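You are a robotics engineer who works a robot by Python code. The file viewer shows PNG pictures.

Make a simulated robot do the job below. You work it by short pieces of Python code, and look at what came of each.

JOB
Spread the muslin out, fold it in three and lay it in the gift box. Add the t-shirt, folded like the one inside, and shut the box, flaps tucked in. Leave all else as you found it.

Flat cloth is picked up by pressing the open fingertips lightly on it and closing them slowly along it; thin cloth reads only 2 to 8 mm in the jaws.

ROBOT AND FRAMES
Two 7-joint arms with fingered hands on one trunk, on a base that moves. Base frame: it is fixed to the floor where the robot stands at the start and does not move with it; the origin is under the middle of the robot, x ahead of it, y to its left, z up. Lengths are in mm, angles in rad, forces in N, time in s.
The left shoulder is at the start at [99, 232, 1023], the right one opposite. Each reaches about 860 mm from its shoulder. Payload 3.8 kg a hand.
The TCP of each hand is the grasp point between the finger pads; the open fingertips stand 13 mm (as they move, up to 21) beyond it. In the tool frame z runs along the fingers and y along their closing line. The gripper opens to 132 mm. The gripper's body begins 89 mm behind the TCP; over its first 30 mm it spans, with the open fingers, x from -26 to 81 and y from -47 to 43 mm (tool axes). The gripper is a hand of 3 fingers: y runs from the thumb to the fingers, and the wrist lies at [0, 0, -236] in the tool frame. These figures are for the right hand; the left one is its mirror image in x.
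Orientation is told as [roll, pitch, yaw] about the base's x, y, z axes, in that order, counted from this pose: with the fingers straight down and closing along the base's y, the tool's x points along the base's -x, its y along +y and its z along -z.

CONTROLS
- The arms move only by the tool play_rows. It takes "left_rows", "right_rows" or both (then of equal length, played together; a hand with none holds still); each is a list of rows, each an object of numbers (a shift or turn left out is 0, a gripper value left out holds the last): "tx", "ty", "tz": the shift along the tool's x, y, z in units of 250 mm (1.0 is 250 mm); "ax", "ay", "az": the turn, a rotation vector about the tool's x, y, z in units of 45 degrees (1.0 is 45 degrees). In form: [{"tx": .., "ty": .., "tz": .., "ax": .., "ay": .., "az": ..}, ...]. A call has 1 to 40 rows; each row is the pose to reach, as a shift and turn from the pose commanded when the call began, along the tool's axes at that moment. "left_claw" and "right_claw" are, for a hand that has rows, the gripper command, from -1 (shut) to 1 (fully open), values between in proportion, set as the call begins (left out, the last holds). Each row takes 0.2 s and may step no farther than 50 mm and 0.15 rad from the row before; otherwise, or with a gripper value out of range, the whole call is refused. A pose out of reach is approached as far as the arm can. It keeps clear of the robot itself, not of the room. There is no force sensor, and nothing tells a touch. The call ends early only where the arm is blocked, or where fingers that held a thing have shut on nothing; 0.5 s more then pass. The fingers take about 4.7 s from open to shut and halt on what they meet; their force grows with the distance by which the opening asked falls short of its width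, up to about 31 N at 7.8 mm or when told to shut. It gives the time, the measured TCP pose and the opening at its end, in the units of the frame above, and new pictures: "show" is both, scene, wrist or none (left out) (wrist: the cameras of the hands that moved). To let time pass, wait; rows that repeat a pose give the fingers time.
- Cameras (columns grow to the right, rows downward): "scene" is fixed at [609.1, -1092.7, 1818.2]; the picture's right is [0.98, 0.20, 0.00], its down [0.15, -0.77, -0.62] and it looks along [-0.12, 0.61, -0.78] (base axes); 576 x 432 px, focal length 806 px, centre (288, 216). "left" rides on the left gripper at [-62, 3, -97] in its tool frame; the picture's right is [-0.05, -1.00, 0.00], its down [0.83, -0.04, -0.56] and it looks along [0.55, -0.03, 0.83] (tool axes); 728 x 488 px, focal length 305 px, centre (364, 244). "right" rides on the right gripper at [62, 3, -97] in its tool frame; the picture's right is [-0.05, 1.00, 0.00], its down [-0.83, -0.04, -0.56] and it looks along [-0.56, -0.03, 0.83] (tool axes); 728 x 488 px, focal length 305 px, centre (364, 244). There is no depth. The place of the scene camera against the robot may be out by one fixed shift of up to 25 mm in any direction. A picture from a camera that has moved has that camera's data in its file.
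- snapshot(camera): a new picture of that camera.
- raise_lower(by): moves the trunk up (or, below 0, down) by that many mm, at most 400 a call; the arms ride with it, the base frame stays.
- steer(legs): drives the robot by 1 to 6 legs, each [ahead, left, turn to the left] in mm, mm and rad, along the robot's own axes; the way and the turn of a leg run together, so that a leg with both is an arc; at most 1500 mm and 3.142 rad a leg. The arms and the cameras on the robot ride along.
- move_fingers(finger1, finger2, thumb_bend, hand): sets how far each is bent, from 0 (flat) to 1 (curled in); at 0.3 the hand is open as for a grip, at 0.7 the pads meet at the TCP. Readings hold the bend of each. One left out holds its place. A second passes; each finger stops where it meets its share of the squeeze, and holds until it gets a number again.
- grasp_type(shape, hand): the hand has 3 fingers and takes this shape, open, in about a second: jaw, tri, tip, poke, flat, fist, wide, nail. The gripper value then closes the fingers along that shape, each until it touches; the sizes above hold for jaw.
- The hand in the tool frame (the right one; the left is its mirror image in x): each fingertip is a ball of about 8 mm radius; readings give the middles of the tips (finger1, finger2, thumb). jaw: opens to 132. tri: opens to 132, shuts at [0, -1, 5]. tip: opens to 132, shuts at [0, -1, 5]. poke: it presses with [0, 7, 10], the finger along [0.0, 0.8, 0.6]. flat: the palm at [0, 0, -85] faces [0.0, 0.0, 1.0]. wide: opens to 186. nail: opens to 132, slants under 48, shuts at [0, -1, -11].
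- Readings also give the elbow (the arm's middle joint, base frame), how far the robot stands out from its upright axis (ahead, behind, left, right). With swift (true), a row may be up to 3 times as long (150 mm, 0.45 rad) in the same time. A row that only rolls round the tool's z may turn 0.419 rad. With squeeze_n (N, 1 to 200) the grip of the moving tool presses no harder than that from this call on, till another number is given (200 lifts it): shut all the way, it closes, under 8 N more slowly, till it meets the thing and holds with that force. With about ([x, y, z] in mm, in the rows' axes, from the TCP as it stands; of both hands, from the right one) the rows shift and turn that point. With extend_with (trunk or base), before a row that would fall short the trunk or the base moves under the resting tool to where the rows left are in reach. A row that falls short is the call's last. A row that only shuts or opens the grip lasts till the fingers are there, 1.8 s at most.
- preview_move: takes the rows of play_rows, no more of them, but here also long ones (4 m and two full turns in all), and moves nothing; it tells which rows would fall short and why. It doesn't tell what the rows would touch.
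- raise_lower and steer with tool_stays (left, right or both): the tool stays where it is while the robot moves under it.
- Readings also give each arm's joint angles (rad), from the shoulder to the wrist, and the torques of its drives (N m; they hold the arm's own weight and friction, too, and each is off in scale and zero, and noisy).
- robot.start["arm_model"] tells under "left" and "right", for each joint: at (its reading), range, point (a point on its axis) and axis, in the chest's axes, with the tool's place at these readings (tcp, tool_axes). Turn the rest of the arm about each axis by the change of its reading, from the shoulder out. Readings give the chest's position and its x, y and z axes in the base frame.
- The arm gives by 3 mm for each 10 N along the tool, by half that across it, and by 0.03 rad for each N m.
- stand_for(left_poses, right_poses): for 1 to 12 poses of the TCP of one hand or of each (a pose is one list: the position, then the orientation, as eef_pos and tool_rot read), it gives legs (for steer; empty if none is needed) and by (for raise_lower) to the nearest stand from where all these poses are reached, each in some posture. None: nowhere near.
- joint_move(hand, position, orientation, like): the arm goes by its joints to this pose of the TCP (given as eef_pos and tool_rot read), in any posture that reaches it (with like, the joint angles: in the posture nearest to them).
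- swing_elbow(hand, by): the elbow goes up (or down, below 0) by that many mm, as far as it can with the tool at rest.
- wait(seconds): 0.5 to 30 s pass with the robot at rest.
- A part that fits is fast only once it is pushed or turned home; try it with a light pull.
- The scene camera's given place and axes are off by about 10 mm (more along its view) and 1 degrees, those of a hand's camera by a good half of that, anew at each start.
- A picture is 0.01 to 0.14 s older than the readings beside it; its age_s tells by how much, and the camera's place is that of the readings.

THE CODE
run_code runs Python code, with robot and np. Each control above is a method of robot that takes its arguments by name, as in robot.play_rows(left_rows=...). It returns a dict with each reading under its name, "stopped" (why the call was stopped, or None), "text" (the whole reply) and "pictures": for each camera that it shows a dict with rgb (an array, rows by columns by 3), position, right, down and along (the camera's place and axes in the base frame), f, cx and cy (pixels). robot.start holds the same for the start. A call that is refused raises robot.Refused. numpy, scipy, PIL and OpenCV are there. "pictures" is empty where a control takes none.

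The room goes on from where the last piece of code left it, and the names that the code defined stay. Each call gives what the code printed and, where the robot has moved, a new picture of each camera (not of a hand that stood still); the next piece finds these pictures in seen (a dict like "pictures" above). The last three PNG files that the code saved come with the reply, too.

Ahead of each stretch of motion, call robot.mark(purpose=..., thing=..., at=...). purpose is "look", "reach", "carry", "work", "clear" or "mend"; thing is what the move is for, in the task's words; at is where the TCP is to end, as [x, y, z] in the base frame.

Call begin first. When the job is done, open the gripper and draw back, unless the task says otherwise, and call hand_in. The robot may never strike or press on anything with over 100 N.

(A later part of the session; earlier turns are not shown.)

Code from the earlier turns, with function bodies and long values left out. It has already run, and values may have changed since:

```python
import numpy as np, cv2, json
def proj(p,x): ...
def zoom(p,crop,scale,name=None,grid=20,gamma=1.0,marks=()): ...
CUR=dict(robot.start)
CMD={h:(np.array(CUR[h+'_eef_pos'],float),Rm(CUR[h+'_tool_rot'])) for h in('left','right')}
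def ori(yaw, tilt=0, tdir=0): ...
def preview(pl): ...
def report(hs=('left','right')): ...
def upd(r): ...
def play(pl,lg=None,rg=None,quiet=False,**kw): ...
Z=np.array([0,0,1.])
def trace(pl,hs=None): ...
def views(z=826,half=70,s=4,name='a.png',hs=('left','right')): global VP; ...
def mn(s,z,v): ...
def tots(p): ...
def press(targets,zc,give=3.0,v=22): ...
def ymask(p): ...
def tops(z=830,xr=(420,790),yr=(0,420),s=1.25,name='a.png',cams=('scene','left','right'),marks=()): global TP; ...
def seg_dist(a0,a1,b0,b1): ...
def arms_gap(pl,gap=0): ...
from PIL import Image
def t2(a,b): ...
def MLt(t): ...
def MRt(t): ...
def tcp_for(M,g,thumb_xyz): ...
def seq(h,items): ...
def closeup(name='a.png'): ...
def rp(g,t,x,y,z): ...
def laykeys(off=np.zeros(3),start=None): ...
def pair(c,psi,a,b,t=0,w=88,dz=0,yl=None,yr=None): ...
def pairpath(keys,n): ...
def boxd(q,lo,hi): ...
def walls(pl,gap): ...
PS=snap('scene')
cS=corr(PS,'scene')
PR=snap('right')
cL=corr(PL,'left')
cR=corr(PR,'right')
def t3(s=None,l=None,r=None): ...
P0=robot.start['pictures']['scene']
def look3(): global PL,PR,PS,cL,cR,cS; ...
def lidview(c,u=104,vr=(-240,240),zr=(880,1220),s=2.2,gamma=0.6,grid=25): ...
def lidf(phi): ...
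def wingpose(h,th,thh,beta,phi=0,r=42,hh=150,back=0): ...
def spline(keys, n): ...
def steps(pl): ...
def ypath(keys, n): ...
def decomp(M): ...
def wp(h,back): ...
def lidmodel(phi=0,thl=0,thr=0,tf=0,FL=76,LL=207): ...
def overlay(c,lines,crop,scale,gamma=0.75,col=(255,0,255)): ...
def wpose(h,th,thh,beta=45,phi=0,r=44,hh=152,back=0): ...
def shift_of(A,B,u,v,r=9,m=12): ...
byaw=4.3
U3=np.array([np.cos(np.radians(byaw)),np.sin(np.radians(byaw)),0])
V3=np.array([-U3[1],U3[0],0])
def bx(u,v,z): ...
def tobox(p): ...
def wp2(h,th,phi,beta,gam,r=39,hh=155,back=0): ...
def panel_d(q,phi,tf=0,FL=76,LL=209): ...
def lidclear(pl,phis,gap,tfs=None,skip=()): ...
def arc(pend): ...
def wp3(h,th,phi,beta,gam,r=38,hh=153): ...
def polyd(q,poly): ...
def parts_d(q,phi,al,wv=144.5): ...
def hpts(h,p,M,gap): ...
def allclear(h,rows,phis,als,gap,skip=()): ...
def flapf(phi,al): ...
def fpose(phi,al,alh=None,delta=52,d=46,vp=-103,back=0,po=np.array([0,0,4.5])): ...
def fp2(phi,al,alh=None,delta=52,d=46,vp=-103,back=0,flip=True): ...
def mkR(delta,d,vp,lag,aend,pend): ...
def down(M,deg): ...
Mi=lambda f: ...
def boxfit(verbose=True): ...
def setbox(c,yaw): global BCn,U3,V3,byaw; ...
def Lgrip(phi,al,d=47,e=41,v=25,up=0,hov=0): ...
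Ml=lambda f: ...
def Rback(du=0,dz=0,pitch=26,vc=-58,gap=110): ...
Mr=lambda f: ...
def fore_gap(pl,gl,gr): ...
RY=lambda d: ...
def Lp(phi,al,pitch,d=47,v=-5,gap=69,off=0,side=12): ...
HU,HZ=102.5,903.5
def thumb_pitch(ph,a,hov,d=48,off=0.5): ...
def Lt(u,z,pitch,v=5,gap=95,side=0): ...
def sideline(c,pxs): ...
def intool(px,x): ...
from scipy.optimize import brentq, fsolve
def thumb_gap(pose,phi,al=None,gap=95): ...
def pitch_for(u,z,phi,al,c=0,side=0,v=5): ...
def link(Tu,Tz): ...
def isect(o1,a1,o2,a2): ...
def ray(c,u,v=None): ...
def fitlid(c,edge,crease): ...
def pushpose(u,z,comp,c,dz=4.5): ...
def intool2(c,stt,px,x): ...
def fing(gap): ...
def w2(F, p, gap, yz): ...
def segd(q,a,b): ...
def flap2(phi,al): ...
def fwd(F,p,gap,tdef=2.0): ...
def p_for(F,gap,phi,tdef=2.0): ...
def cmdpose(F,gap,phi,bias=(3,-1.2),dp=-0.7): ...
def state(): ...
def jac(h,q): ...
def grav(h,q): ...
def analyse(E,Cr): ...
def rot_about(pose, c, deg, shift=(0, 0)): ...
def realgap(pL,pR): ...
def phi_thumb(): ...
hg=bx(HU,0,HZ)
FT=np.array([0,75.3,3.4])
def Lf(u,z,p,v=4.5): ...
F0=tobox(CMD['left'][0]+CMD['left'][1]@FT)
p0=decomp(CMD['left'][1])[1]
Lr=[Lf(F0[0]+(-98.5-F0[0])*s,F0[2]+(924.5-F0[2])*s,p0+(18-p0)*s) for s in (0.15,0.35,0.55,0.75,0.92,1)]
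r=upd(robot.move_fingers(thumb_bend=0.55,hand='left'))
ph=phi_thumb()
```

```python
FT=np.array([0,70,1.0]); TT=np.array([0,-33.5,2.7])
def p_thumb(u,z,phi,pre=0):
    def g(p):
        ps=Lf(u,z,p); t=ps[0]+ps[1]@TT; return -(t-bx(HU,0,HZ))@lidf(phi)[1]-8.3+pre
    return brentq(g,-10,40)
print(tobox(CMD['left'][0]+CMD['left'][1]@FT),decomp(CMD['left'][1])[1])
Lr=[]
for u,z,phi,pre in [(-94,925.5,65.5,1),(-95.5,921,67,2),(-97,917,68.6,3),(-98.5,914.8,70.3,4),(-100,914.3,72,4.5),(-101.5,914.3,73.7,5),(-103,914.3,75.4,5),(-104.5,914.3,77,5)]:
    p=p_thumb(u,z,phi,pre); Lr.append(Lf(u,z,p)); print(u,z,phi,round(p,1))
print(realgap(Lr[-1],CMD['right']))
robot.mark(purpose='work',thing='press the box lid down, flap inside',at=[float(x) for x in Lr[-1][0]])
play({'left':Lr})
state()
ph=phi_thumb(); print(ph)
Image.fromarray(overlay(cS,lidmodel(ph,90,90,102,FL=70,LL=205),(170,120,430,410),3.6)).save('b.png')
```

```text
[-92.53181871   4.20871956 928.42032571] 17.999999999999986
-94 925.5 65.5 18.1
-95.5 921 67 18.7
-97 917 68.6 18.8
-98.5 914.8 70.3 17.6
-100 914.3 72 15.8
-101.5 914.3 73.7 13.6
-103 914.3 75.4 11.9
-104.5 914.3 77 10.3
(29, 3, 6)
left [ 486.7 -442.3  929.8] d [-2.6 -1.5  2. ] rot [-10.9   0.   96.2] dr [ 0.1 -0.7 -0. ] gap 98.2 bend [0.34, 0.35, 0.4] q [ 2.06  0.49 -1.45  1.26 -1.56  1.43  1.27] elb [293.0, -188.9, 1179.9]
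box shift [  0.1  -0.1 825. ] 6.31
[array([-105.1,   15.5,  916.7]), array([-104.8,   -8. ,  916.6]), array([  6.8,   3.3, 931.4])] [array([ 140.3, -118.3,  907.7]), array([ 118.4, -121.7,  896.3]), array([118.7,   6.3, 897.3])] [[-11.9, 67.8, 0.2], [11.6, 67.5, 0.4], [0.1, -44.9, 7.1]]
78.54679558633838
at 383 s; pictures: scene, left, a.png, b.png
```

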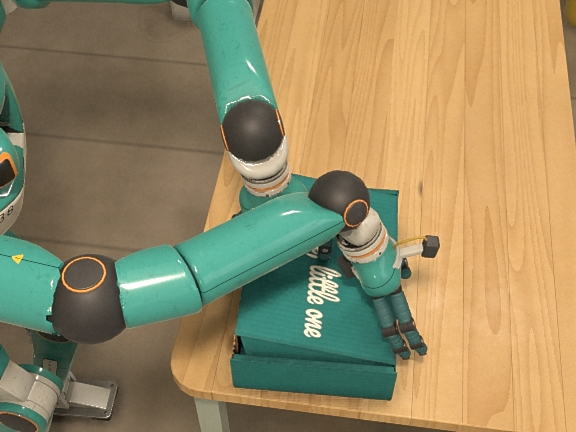

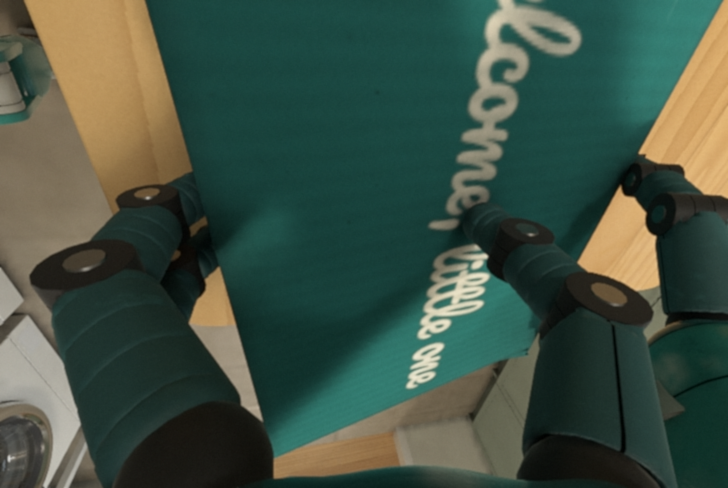

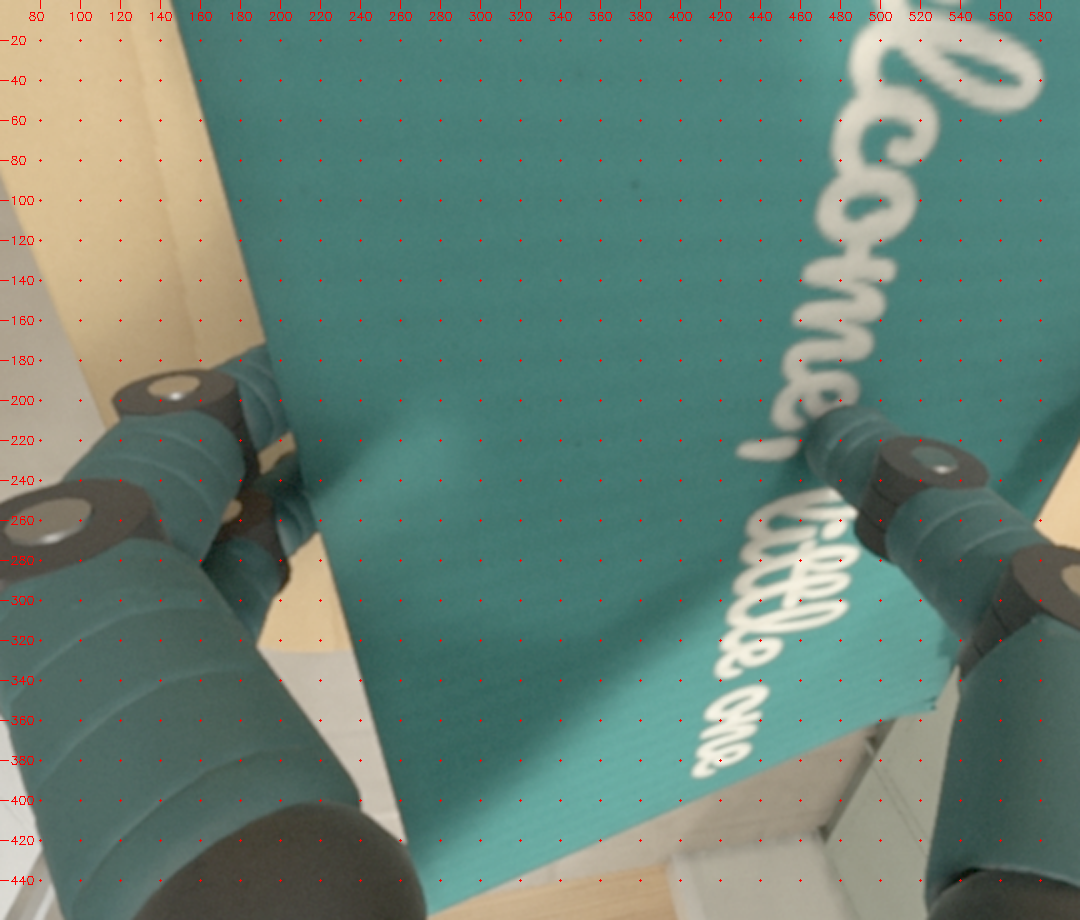

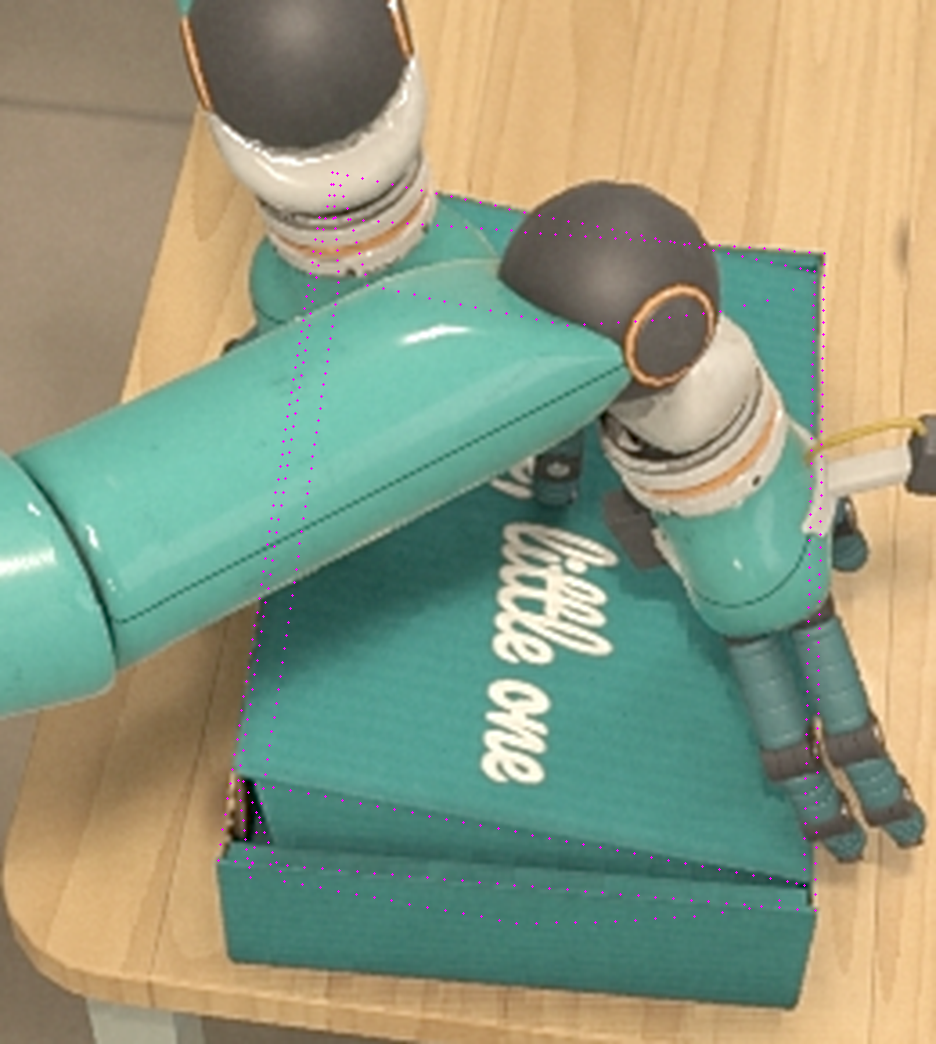

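```python
st=robot.start
print(st['left_eef_pos'],st['right_eef_pos'],st['left_tool_rot'],st['right_tool_rot'],[ (k,v) for k,v in CUR.items() if 'chest' in k or 'base' in k])
def Lq(u,z,p,v=4.5): return bx(u,v,z),ori(byaw+90,p,byaw)
pL,ML=CMD['left']; pR,MR=CMD['right']
Lk=[(0,pL,ML),(2,*Lq(-50,948,10)),(4,*Lq(-50,973,9)),(7,*Lq(-36,972,6)),(9,*Lq(-35,953,5)),(14,*Lq(-35.5,919.5,4))]
Lr=spline(Lk,14)
Rend=np.array([440.,-720,1030]); 
Rk=[(0,pR,MR),(2,pR+14*U3+28*Z,MR),(4,pR+10*U3+80*Z-25*V3,MR),(14,Rend,ori(-168.5,12,0))]
Rr_=spline(Rk,14)
pl={'left':Lr,'right':Rr_}; steps(pl); r=preview(pl)
print([realgap(a,b)[0] for a,b in zip(Lr,Rr_)])
gl=[max(76,119-28*0.2*(i+1)) for i in range(14)]
print([tobox(p+M@np.array([0,g/2+8,5]))[[0,2]].round().tolist() for (p,M),g in zip(Lr,gl)])
allclear('right',Rr_,78.5,100,132); trace({'right':Rr_})
```

```text
[439.6, -45.9, 999.7] [291.9, -428.0, 1029.5] [-0.004, 0.002, 0.009] [0.0, -0.005, 0.007] [('chest position', [-60.8, -428.2, 1120.2]), ('chest axes', [[0.9312, 0.0506, -0.3611], [-0.0543, 0.9985, -0.0001], [0.3606, 0.0196, 0.9325]])]
left max step 15.3 0.017
right max step 48.0 0.025
{'left': 14, 'right': 14} every row is in reach
left fingertips at the last pose, as now bent (base frame): [[421.0, -436.0, 915.0], [424.0, -460.0, 915.0], [534.0, -436.0, 917.0]]
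right fingertips at the last pose, as now bent (base frame): [[464.0, -779.0, 1031.0], [442.0, -785.0, 1025.0], [428.0, -657.0, 1024.0]]
[36, 38, 45, 58, 65, 71, 79, 89, 103, 117, 130, 150, 175, 206]
[[-108.0, 921.0], [-110.0, 932.0], [-107.0, 949.0], [-105.0, 959.0], [-99.0, 960.0], [-90.0, 961.0], [-83.0, 962.0], [-81.0, 955.0], [-80.0, 944.0], [-80.0, 936.0], [-80.0, 929.0], [-81.0, 922.0], [-81.0, 916.0], [-81.0, 911.0]]
right {'lid': (13.0, 0, 11), 'flap': (78.7, 12, 10), 'wing': (19.2, 0, 6), 'wall': (10.2, 0, 28), 'table': (74.5, 0, 10)}
right 0 [ 662. -483.  915.] e0 [ 1.87  0.59 -1.29  0.89 -1.84  1.2  -0.97] elb [ 321. -676. 1129.] wr [ 559. -495. 1127.]
right 4 [ 662. -523.  992.] e0 [ 1.96  0.69 -1.24  0.89 -1.76  1.33 -1.07] elb [ 317. -698. 1169.] wr [ 564. -534. 1207.]
right 8 [ 602. -597. 1018.] e0 [ 1.94  0.97 -1.21  1.22 -1.67  1.49 -1.03] elb [ 293. -782. 1186.] wr [ 526. -603. 1242.]
right 12 [ 479. -692. 1030.] e0 [ 1.87  1.4  -1.15  1.73 -1.5   1.58 -0.94] elb [ 210. -894. 1202.] wr [ 424. -694. 1259.]
right 13 [ 440. -720. 1030.] e0 [ 1.84  1.54 -1.14  1.86 -1.44  1.58 -0.94] elb [ 175. -920. 1208.] wr [ 391. -720. 1261.]
at 383 s; pictures: scene
```

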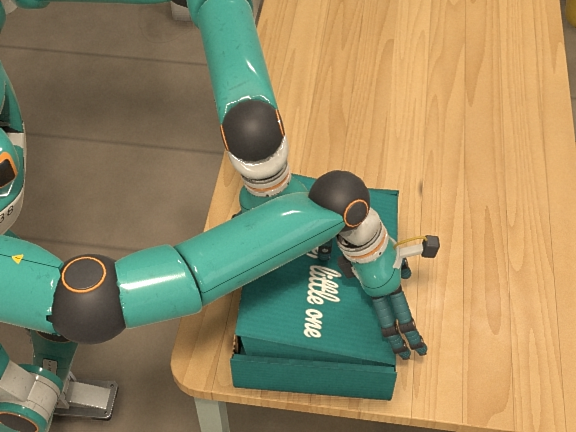

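```python
Lk=[(0,pL,ML),(2,*Lq(-55,946,10)),(4,*Lq(-56,975,9)),(7,*Lq(-37,975,6)),(9,*Lq(-35,957,5)),(15,*Lq(-35.5,922,4)),(16,*Lq(-35.5,920,4))]
Lr=spline(Lk,16)
Rk=[(0,pR,MR),(2,pR+14*U3+28*Z,MR),(4,pR+10*U3+80*Z-25*V3,MR),(14,Rend+np.array([22,16,0]),ori(-168.5,13,0)),(16,Rend,ori(-168.5,12,0))]
Rr_=spline(Rk,16)
pl={'left':Lr,'right':Rr_}; steps(pl)
robot.mark(purpose='work',thing='press the box lid shut',at=[float(x) for x in Lr[-1][0]])
play(pl,lg=76,rg=132)
state()
Image.fromarray(overlay(cS,lidmodel(90,90,90,90,FL=70,LL=205)[:1],(170,140,430,420),3.7)).save('b.png')
```

```text
left max step 17.3 0.017
right max step 35.8 0.023
left [ 488.7 -440.8  920.5] d [-1.   0.1  0.5] rot [-3.9 -0.1 96.2] dr [ 0.1  0.1 -0.1] gap 77.5 bend [0.47, 0.47, 0.47] q [ 2.04  0.44 -1.42  1.1  -1.48  1.49  1.14] elb [294.9, -203.1, 1166.8]
right [ 439.7 -719.7 1030.5] d [-0.3  0.3  0.5] rot [   2.7   12.  -168.1] dr [-0.2 -0.3  0.1] gap 131.8 bend [0.3, 0.3, 0.3] q [ 1.84  1.54 -1.13  1.87 -1.45  1.58 -0.94] elb [175.0, -919.8, 1208.0]
box shift [ 24.8   1.1 825. ] 6.58
[array([-106.8,   16.5,  911.1]), array([-107.1,   -7.5,  912.3]), array([-14.2,   3.9, 919.6])] [array([-123. , -341.1, 1031.4]), array([-145.8, -342.4, 1026.5]), array([-147.2, -192.9, 1022.8])] [[-12.2, 46.2, 6.3], [11.8, 46.3, 5.0], [-0.3, -46.8, 4.1]]
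at 387 s; pictures: scene, right, left, a.png, b.png
```

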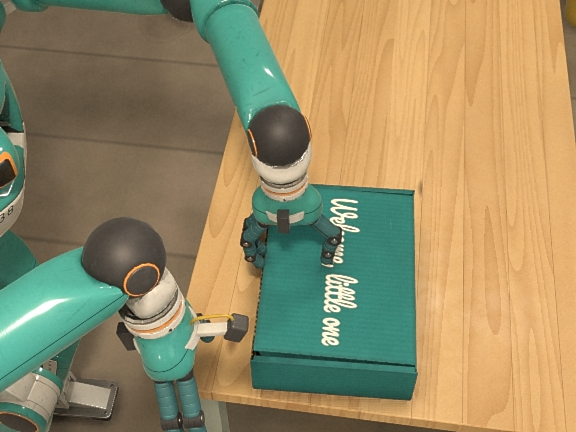

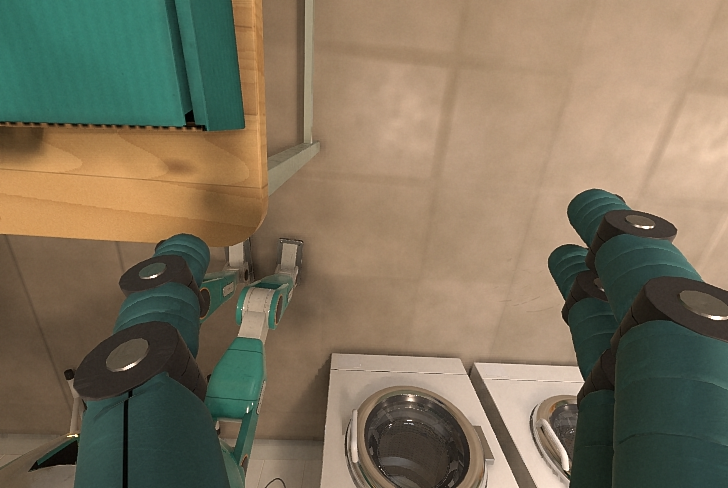

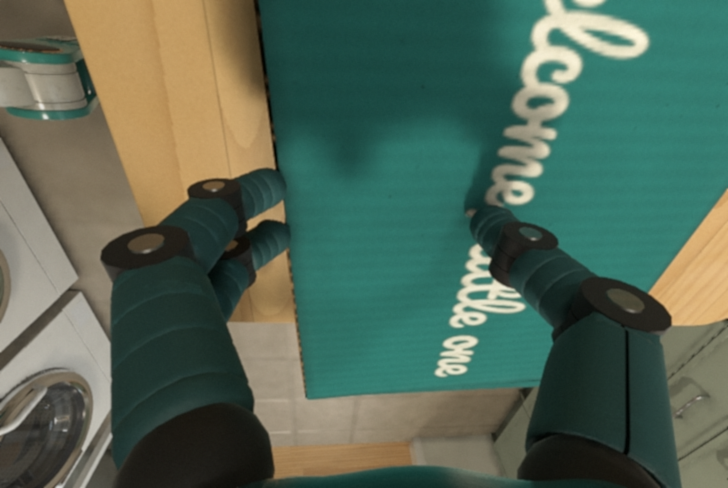

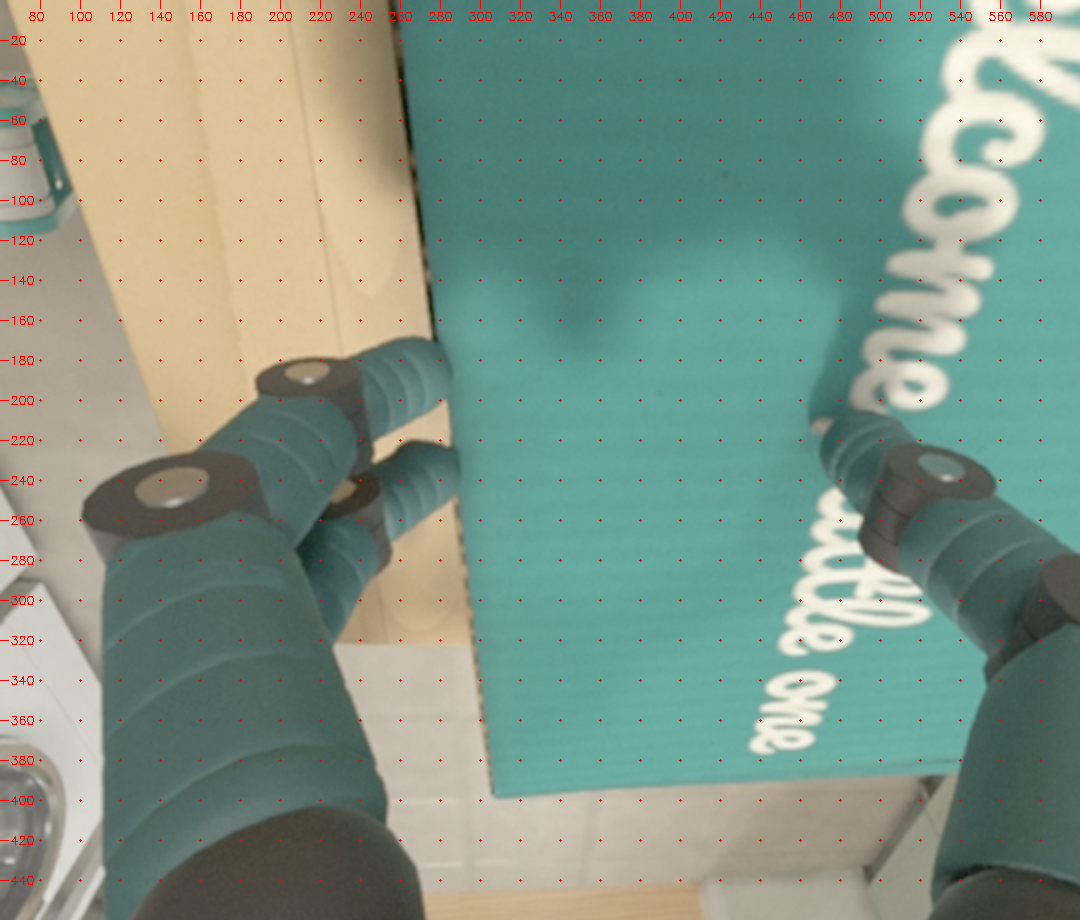

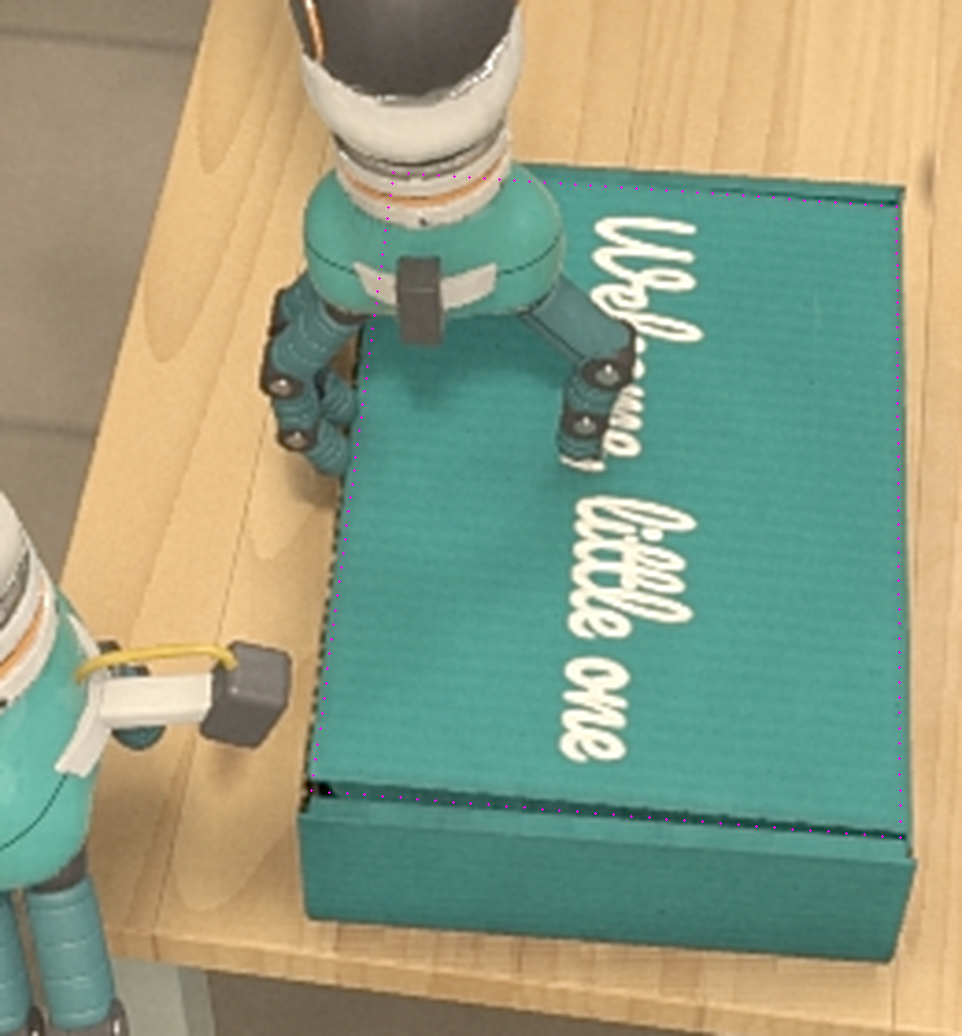

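```python
Image.fromarray(zoom(cR,(100,0,280,150),6,grid=20,gamma=0.7)).save('a.png')
Image.fromarray(zoom(cS,(240,330,430,405),6,grid=20,gamma=0.7)).save('b.png')
Image.fromarray(zoom(cL,(270,330,380,410),8,grid=20,gamma=0.7)).save('c.png')
for phi in (87,88,89,90):
    c=flapf(phi,90)[0]-143*V3+1.5*Z; print(phi,proj(cS,c).round(1),proj(cR,c).round(1),proj(cL,c).round(1))
c=bx(-106.5,-153,904); print('rim',proj(cS,c).round(1),proj(cR,c).round(1),proj(cL,c).round(1))
```

```text
87 [253.7 348.6] [178.2 123.7] [305.4 409.4]
88 [253.6 349.9] [181.2 124. ] [305.6 404.1]
89 [253.7 351.3] [184.  124.1] [305.9 398.9]
90 [253.7 352.7] [186.8 124.2] [306.2 393.9]
rim [249.8 359.7] [203.3 130.9] [301.7 400.5]
at 387 s; pictures: a.png, b.png, c.png
```

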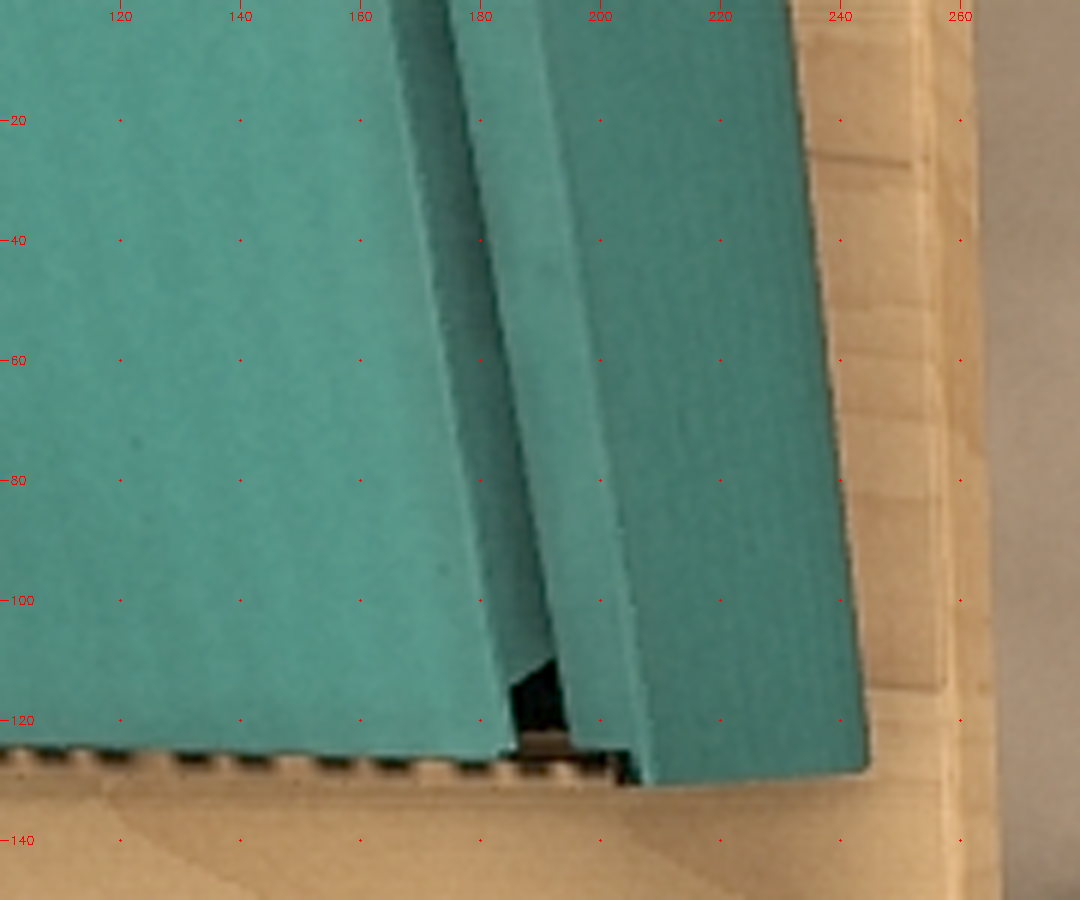

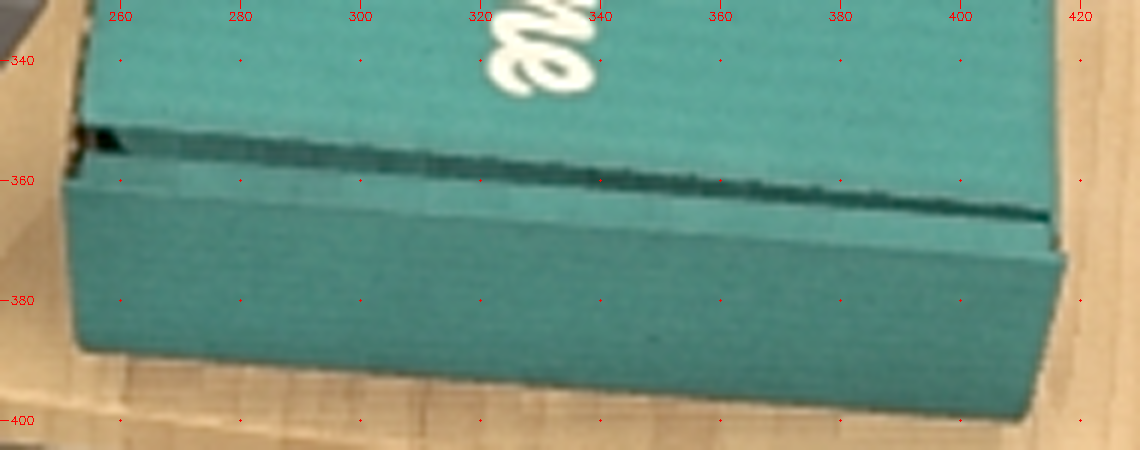

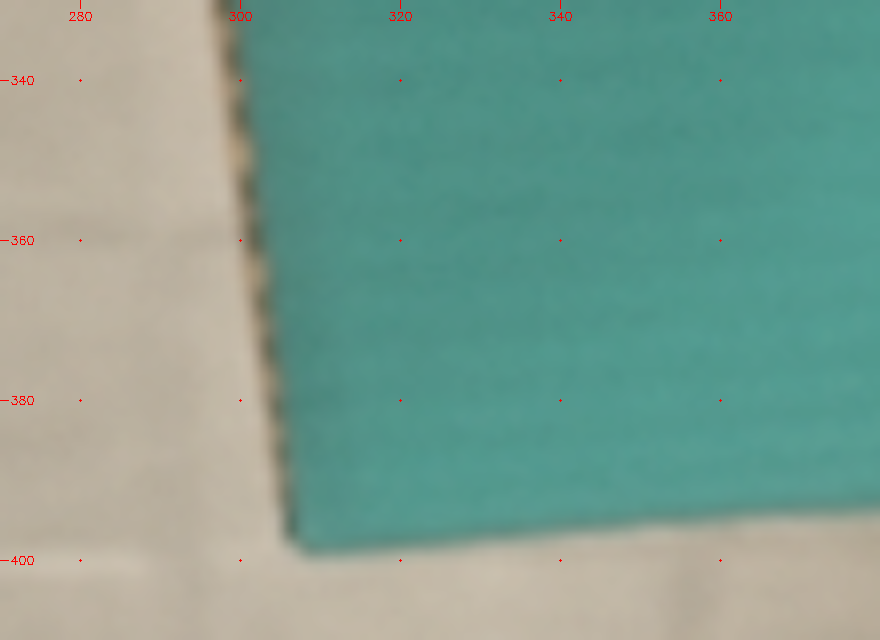

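```python
pL,ML=CMD['left']; print(tobox(pL))
Lk=[(0,pL,ML),(1,*Lq(-63,929,4,3.5)),(2,*Lq(-61,940,4,3.5)),(4,*Lq(-39,939,3,3.5)),(5,*Lq(-36,930,2.5,3.5)),(8,*Lq(-36,917.8,2,3.5))]
Lr=spline(Lk,8); steps({'left':Lr})
robot.mark(purpose='work',thing='press the box lid flush',at=[float(x) for x in Lr[-1][0]])
play({'left':Lr})
state()
Image.fromarray(zoom(cR,(100,0,280,150),6,grid=20,gamma=0.7)).save('a.png')
Image.fromarray(zoom(cS,(240,330,430,405),6,grid=20,gamma=0.7)).save('b.png')
```

```text
[-60.236408     3.69027264 920.        ]
left max step 11.3 0.009
left [ 513.2 -438.5  918. ] d [-0.6 -0.2  0.2] rot [-2.   0.2 96.7] dr [-0.2 -0.   0.1] gap 76.6 bend [0.47, 0.47, 0.47] q [ 2.03  0.36 -1.41  0.88 -1.45  1.52  1.  ] elb [294.1, -227.1, 1159.1]
box shift [  0.   0. 825.] 6.58
[array([-82.6,  15. , 911.1]), array([-82.7,  -8.5, 911.4]), array([ 10.3,   3.8, 915.5])] [array([-123.2, -341.3, 1031.4]), array([-146.1, -342.5, 1026.6]), array([-147.4, -193. , 1022.8])] [[-11.7, 46.2, 5.2], [11.8, 46.3, 5.0], [-0.3, -46.8, 4.1]]
at 389 s; pictures: scene, left, a.png, b.png
```

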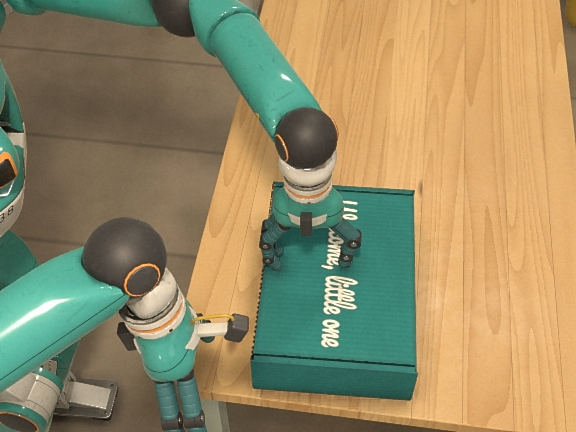

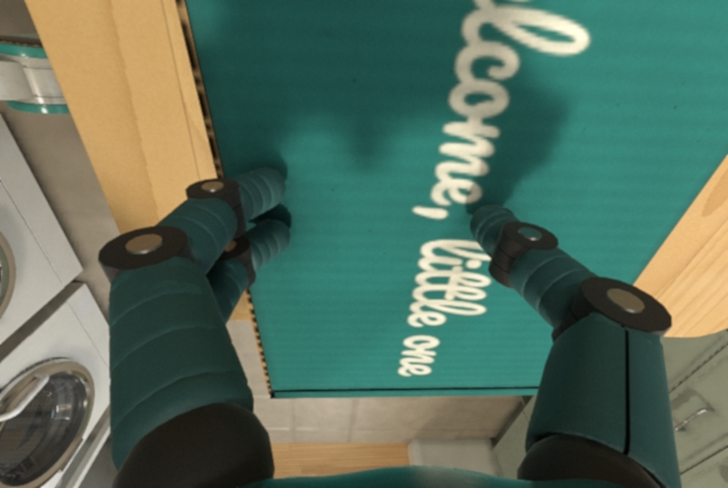

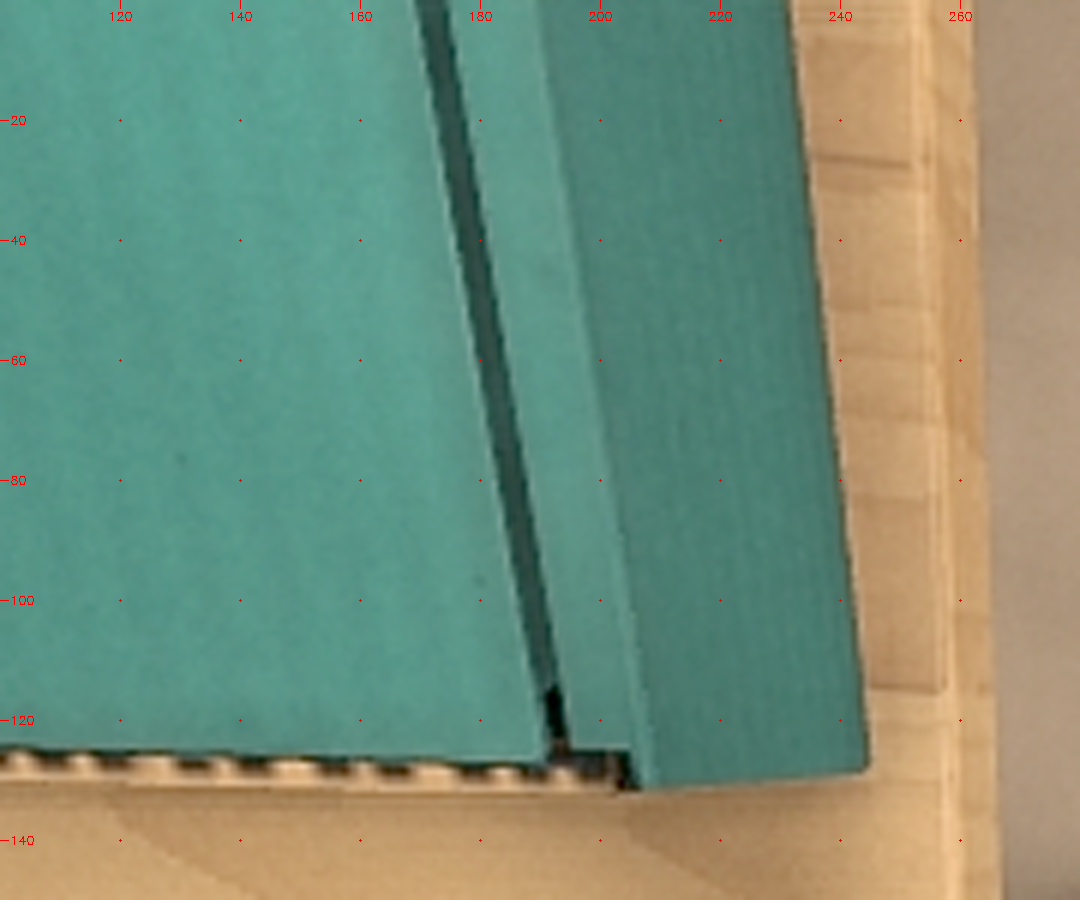

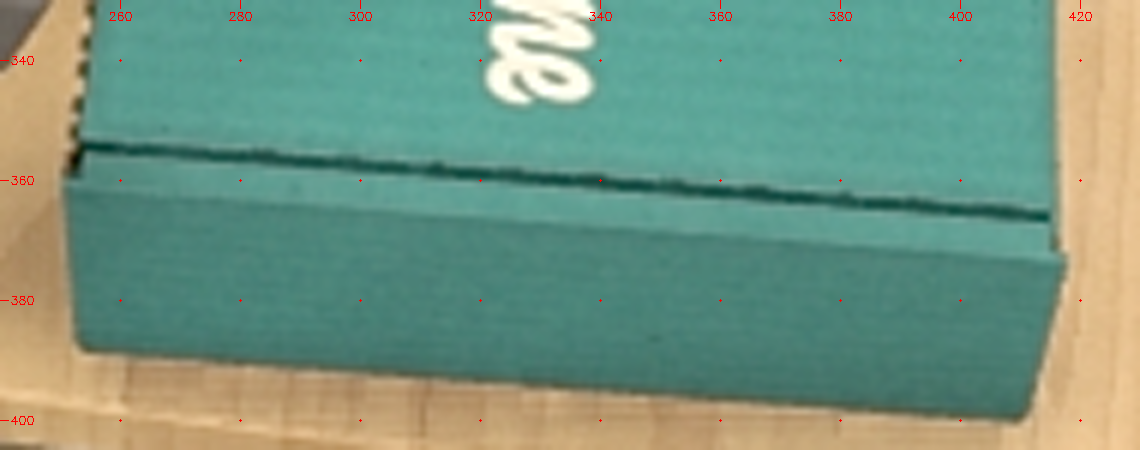

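```python
pL,ML=CMD['left']
Lend=np.array([385.,-215,1030])
Lk=[(0,pL,ML),(1,pL+14*Z,ML),(3,pL+62*Z+8*V3-6*U3,ML),(9,Lend+np.array([14,-25,-3]),ori(byaw+90,9,byaw)),(11,Lend,ori(byaw+90,10,byaw))]
Lr=spline(Lk,11); steps({'left':Lr}); r=preview({'left':Lr})
robot.mark(purpose='clear',thing='gift box',at=[float(x) for x in Lend])
play({'left':Lr},lg=132)
state()
print(boxfit())
Image.fromarray(zoom(cS,(230,165,435,410),4.5,grid=0,gamma=0.75)).save('a.png')
Image.fromarray(zoom(cL,(250,100,728,488),2.4,grid=0,gamma=0.7)).save('b.png')
Image.fromarray(np.hstack([P0['rgb'],PS['rgb']])).save('c.png')
```

```text
left max step 48.4 0.02
{'left': 11} every row is in reach
left fingertips at the last pose, as now bent (base frame): [[339.0, -208.0, 1017.0], [342.0, -232.0, 1017.0], [431.0, -210.0, 1034.0]]
left [ 384.5 -214.6 1029.8] d [-0.5  0.4 -0.2] rot [-10.1   0.3  96.6] dr [-0.3 -0.1  0. ] gap 132.0 bend [0.3, 0.3, 0.28] q [ 2.05  1.29 -1.29  1.97 -1.39  1.58  1.21] elb [184.1, 33.1, 1232.1]
box shift [  0.   0. 825.] 6.58
[array([-211.2,  252.2, 1011.8]), array([-210.3,  228.7, 1011.4]), array([ -64.7,  240.3, 1039.6])] [array([-123.2, -341.4, 1031.5]), array([-146.1, -342.5, 1026.7]), array([-147.1, -193. , 1022.9])] [[-11.7, 74.5, 5.0], [11.8, 73.7, 5.6], [0.4, -74.6, 3.3]]
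NR bot 21.5 8.0 0.96 [31.7 -5.7  0. ]
FR bot 22.0 1.0 0.9 [29.2  4.6  0. ]
centre [ 549.9 -437.7  825. ] moved [23.1 -1.3] yaw 6.58
(array([ 549.93795647, -437.69131568,  825.        ]), np.float64(6.58355037681554))
at 391 s; pictures: scene, left, a.png, b.png, c.png
```

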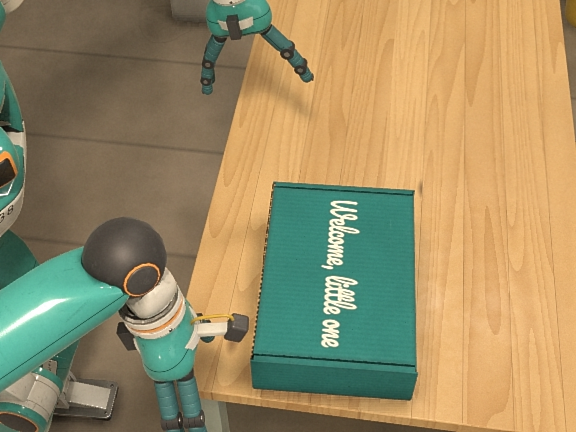

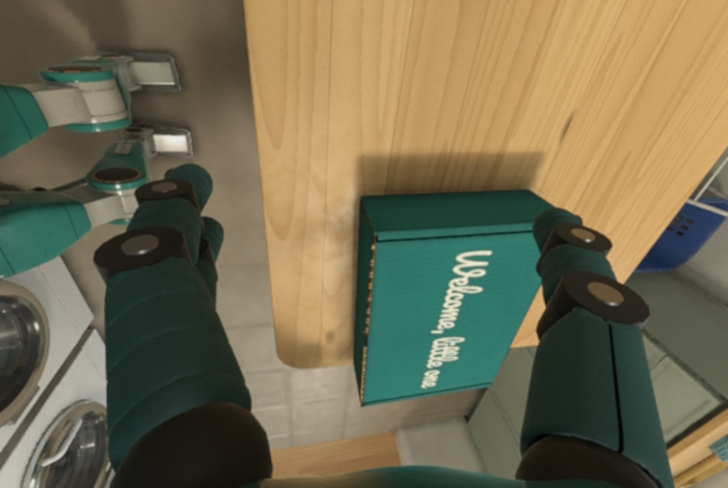

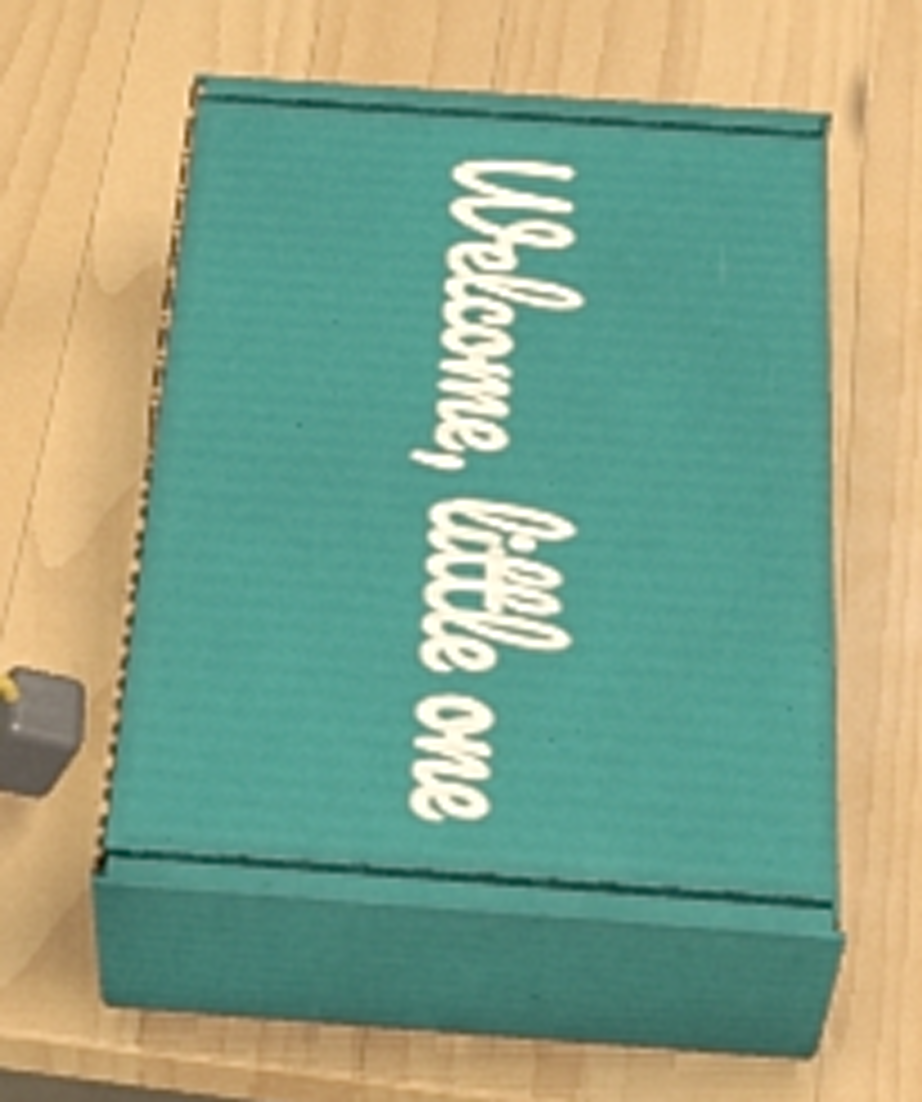

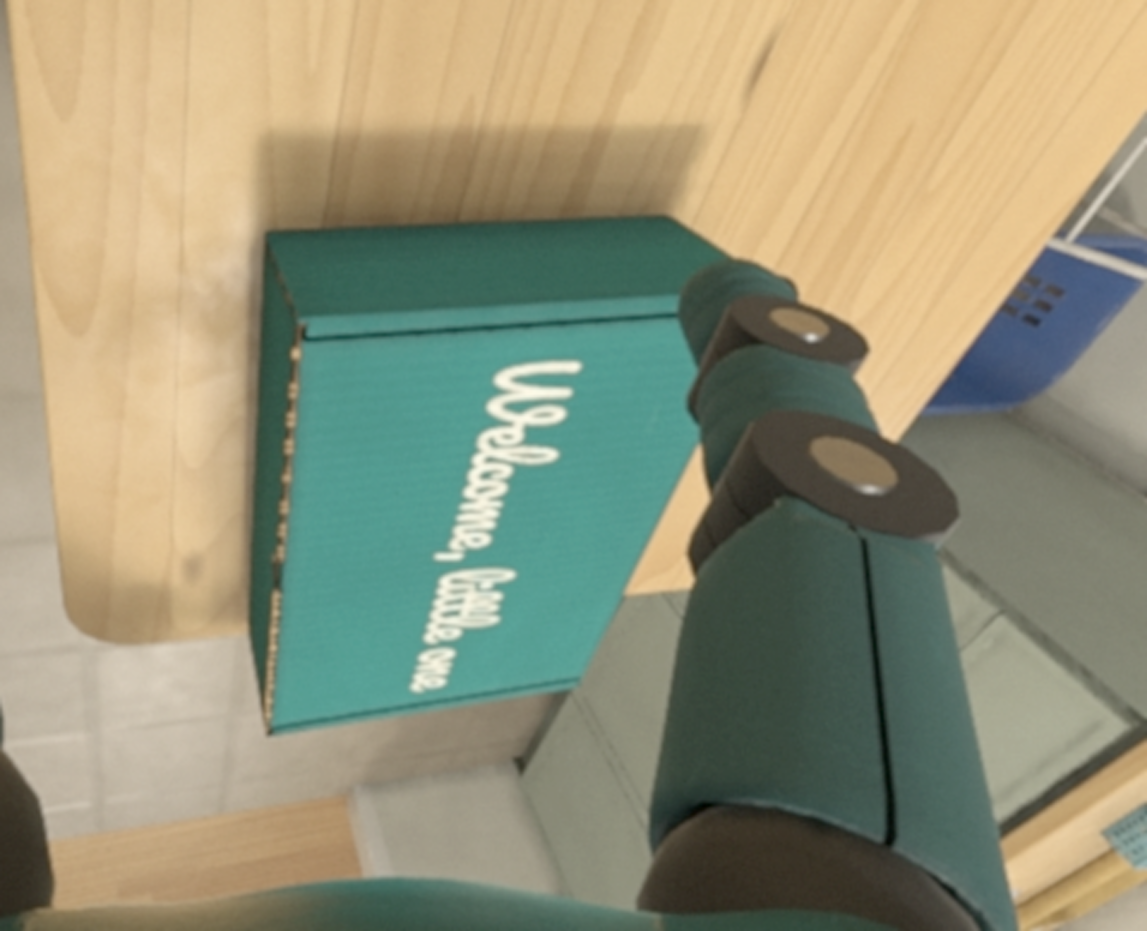

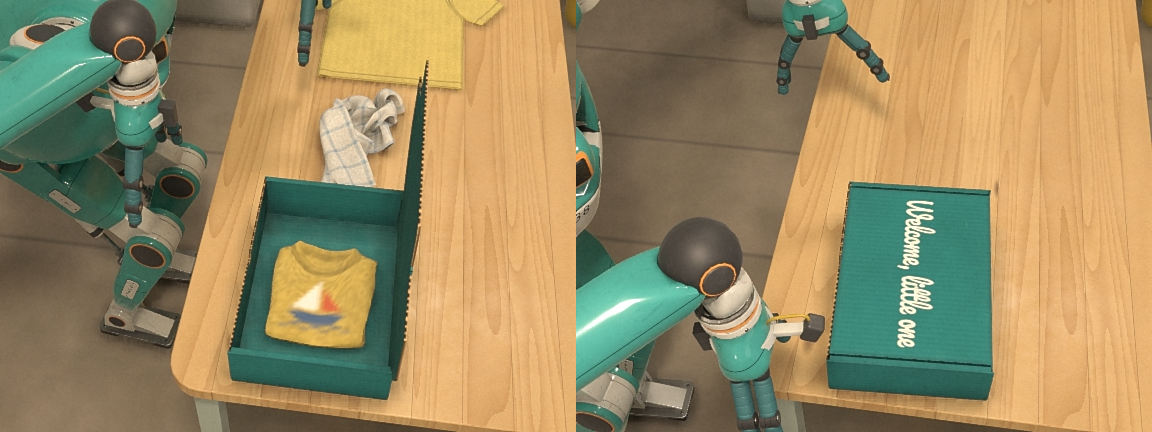

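```python
A=PS['rgb'].astype(float); AR=PR['rgb'].astype(float)
r=robot.wait(seconds=3); look3()
print('scene diff on box',np.abs(A-PS['rgb'])[180:402,245:420].mean().round(2),'elsewhere',np.abs(A-PS['rgb'])[180:402,430:570].mean().round(2))
print(shift_of(A.astype(np.uint8),PS['rgb'],331,340,r=8,m=4),shift_of(AR.astype(np.uint8),PR['rgb'],190,120,r=8,m=6))
print(shift_of(P0['rgb'],PS['rgb'],389,398,r=8,m=26))
Image.fromarray(zoom(cR,(100,0,280,150),5,grid=20,gamma=0.7)).save('a.png')
```

```text
scene diff on box 1.66 elsewhere 1.66
(0.0, 0.0, 1.0) (-0.25, 0.0, 0.97)
(23.75, 0.5, 0.98)
at 394 s; pictures: scene, a.png
```

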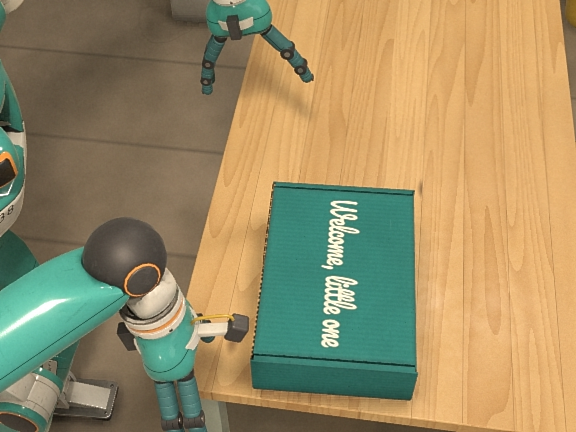

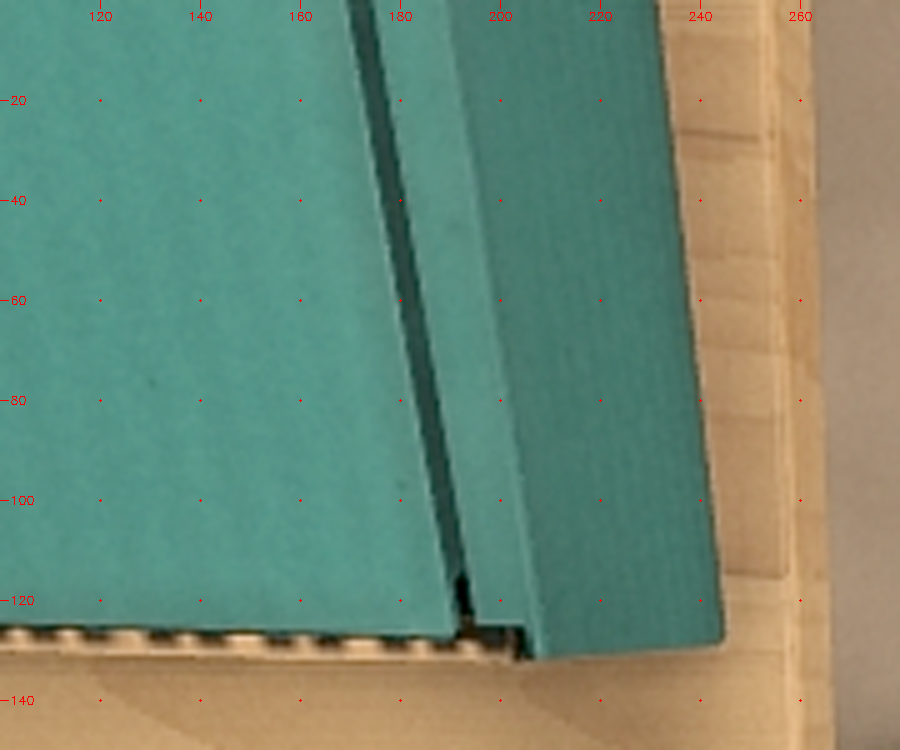

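Request:
hand_in()

```text
Handed in.
```

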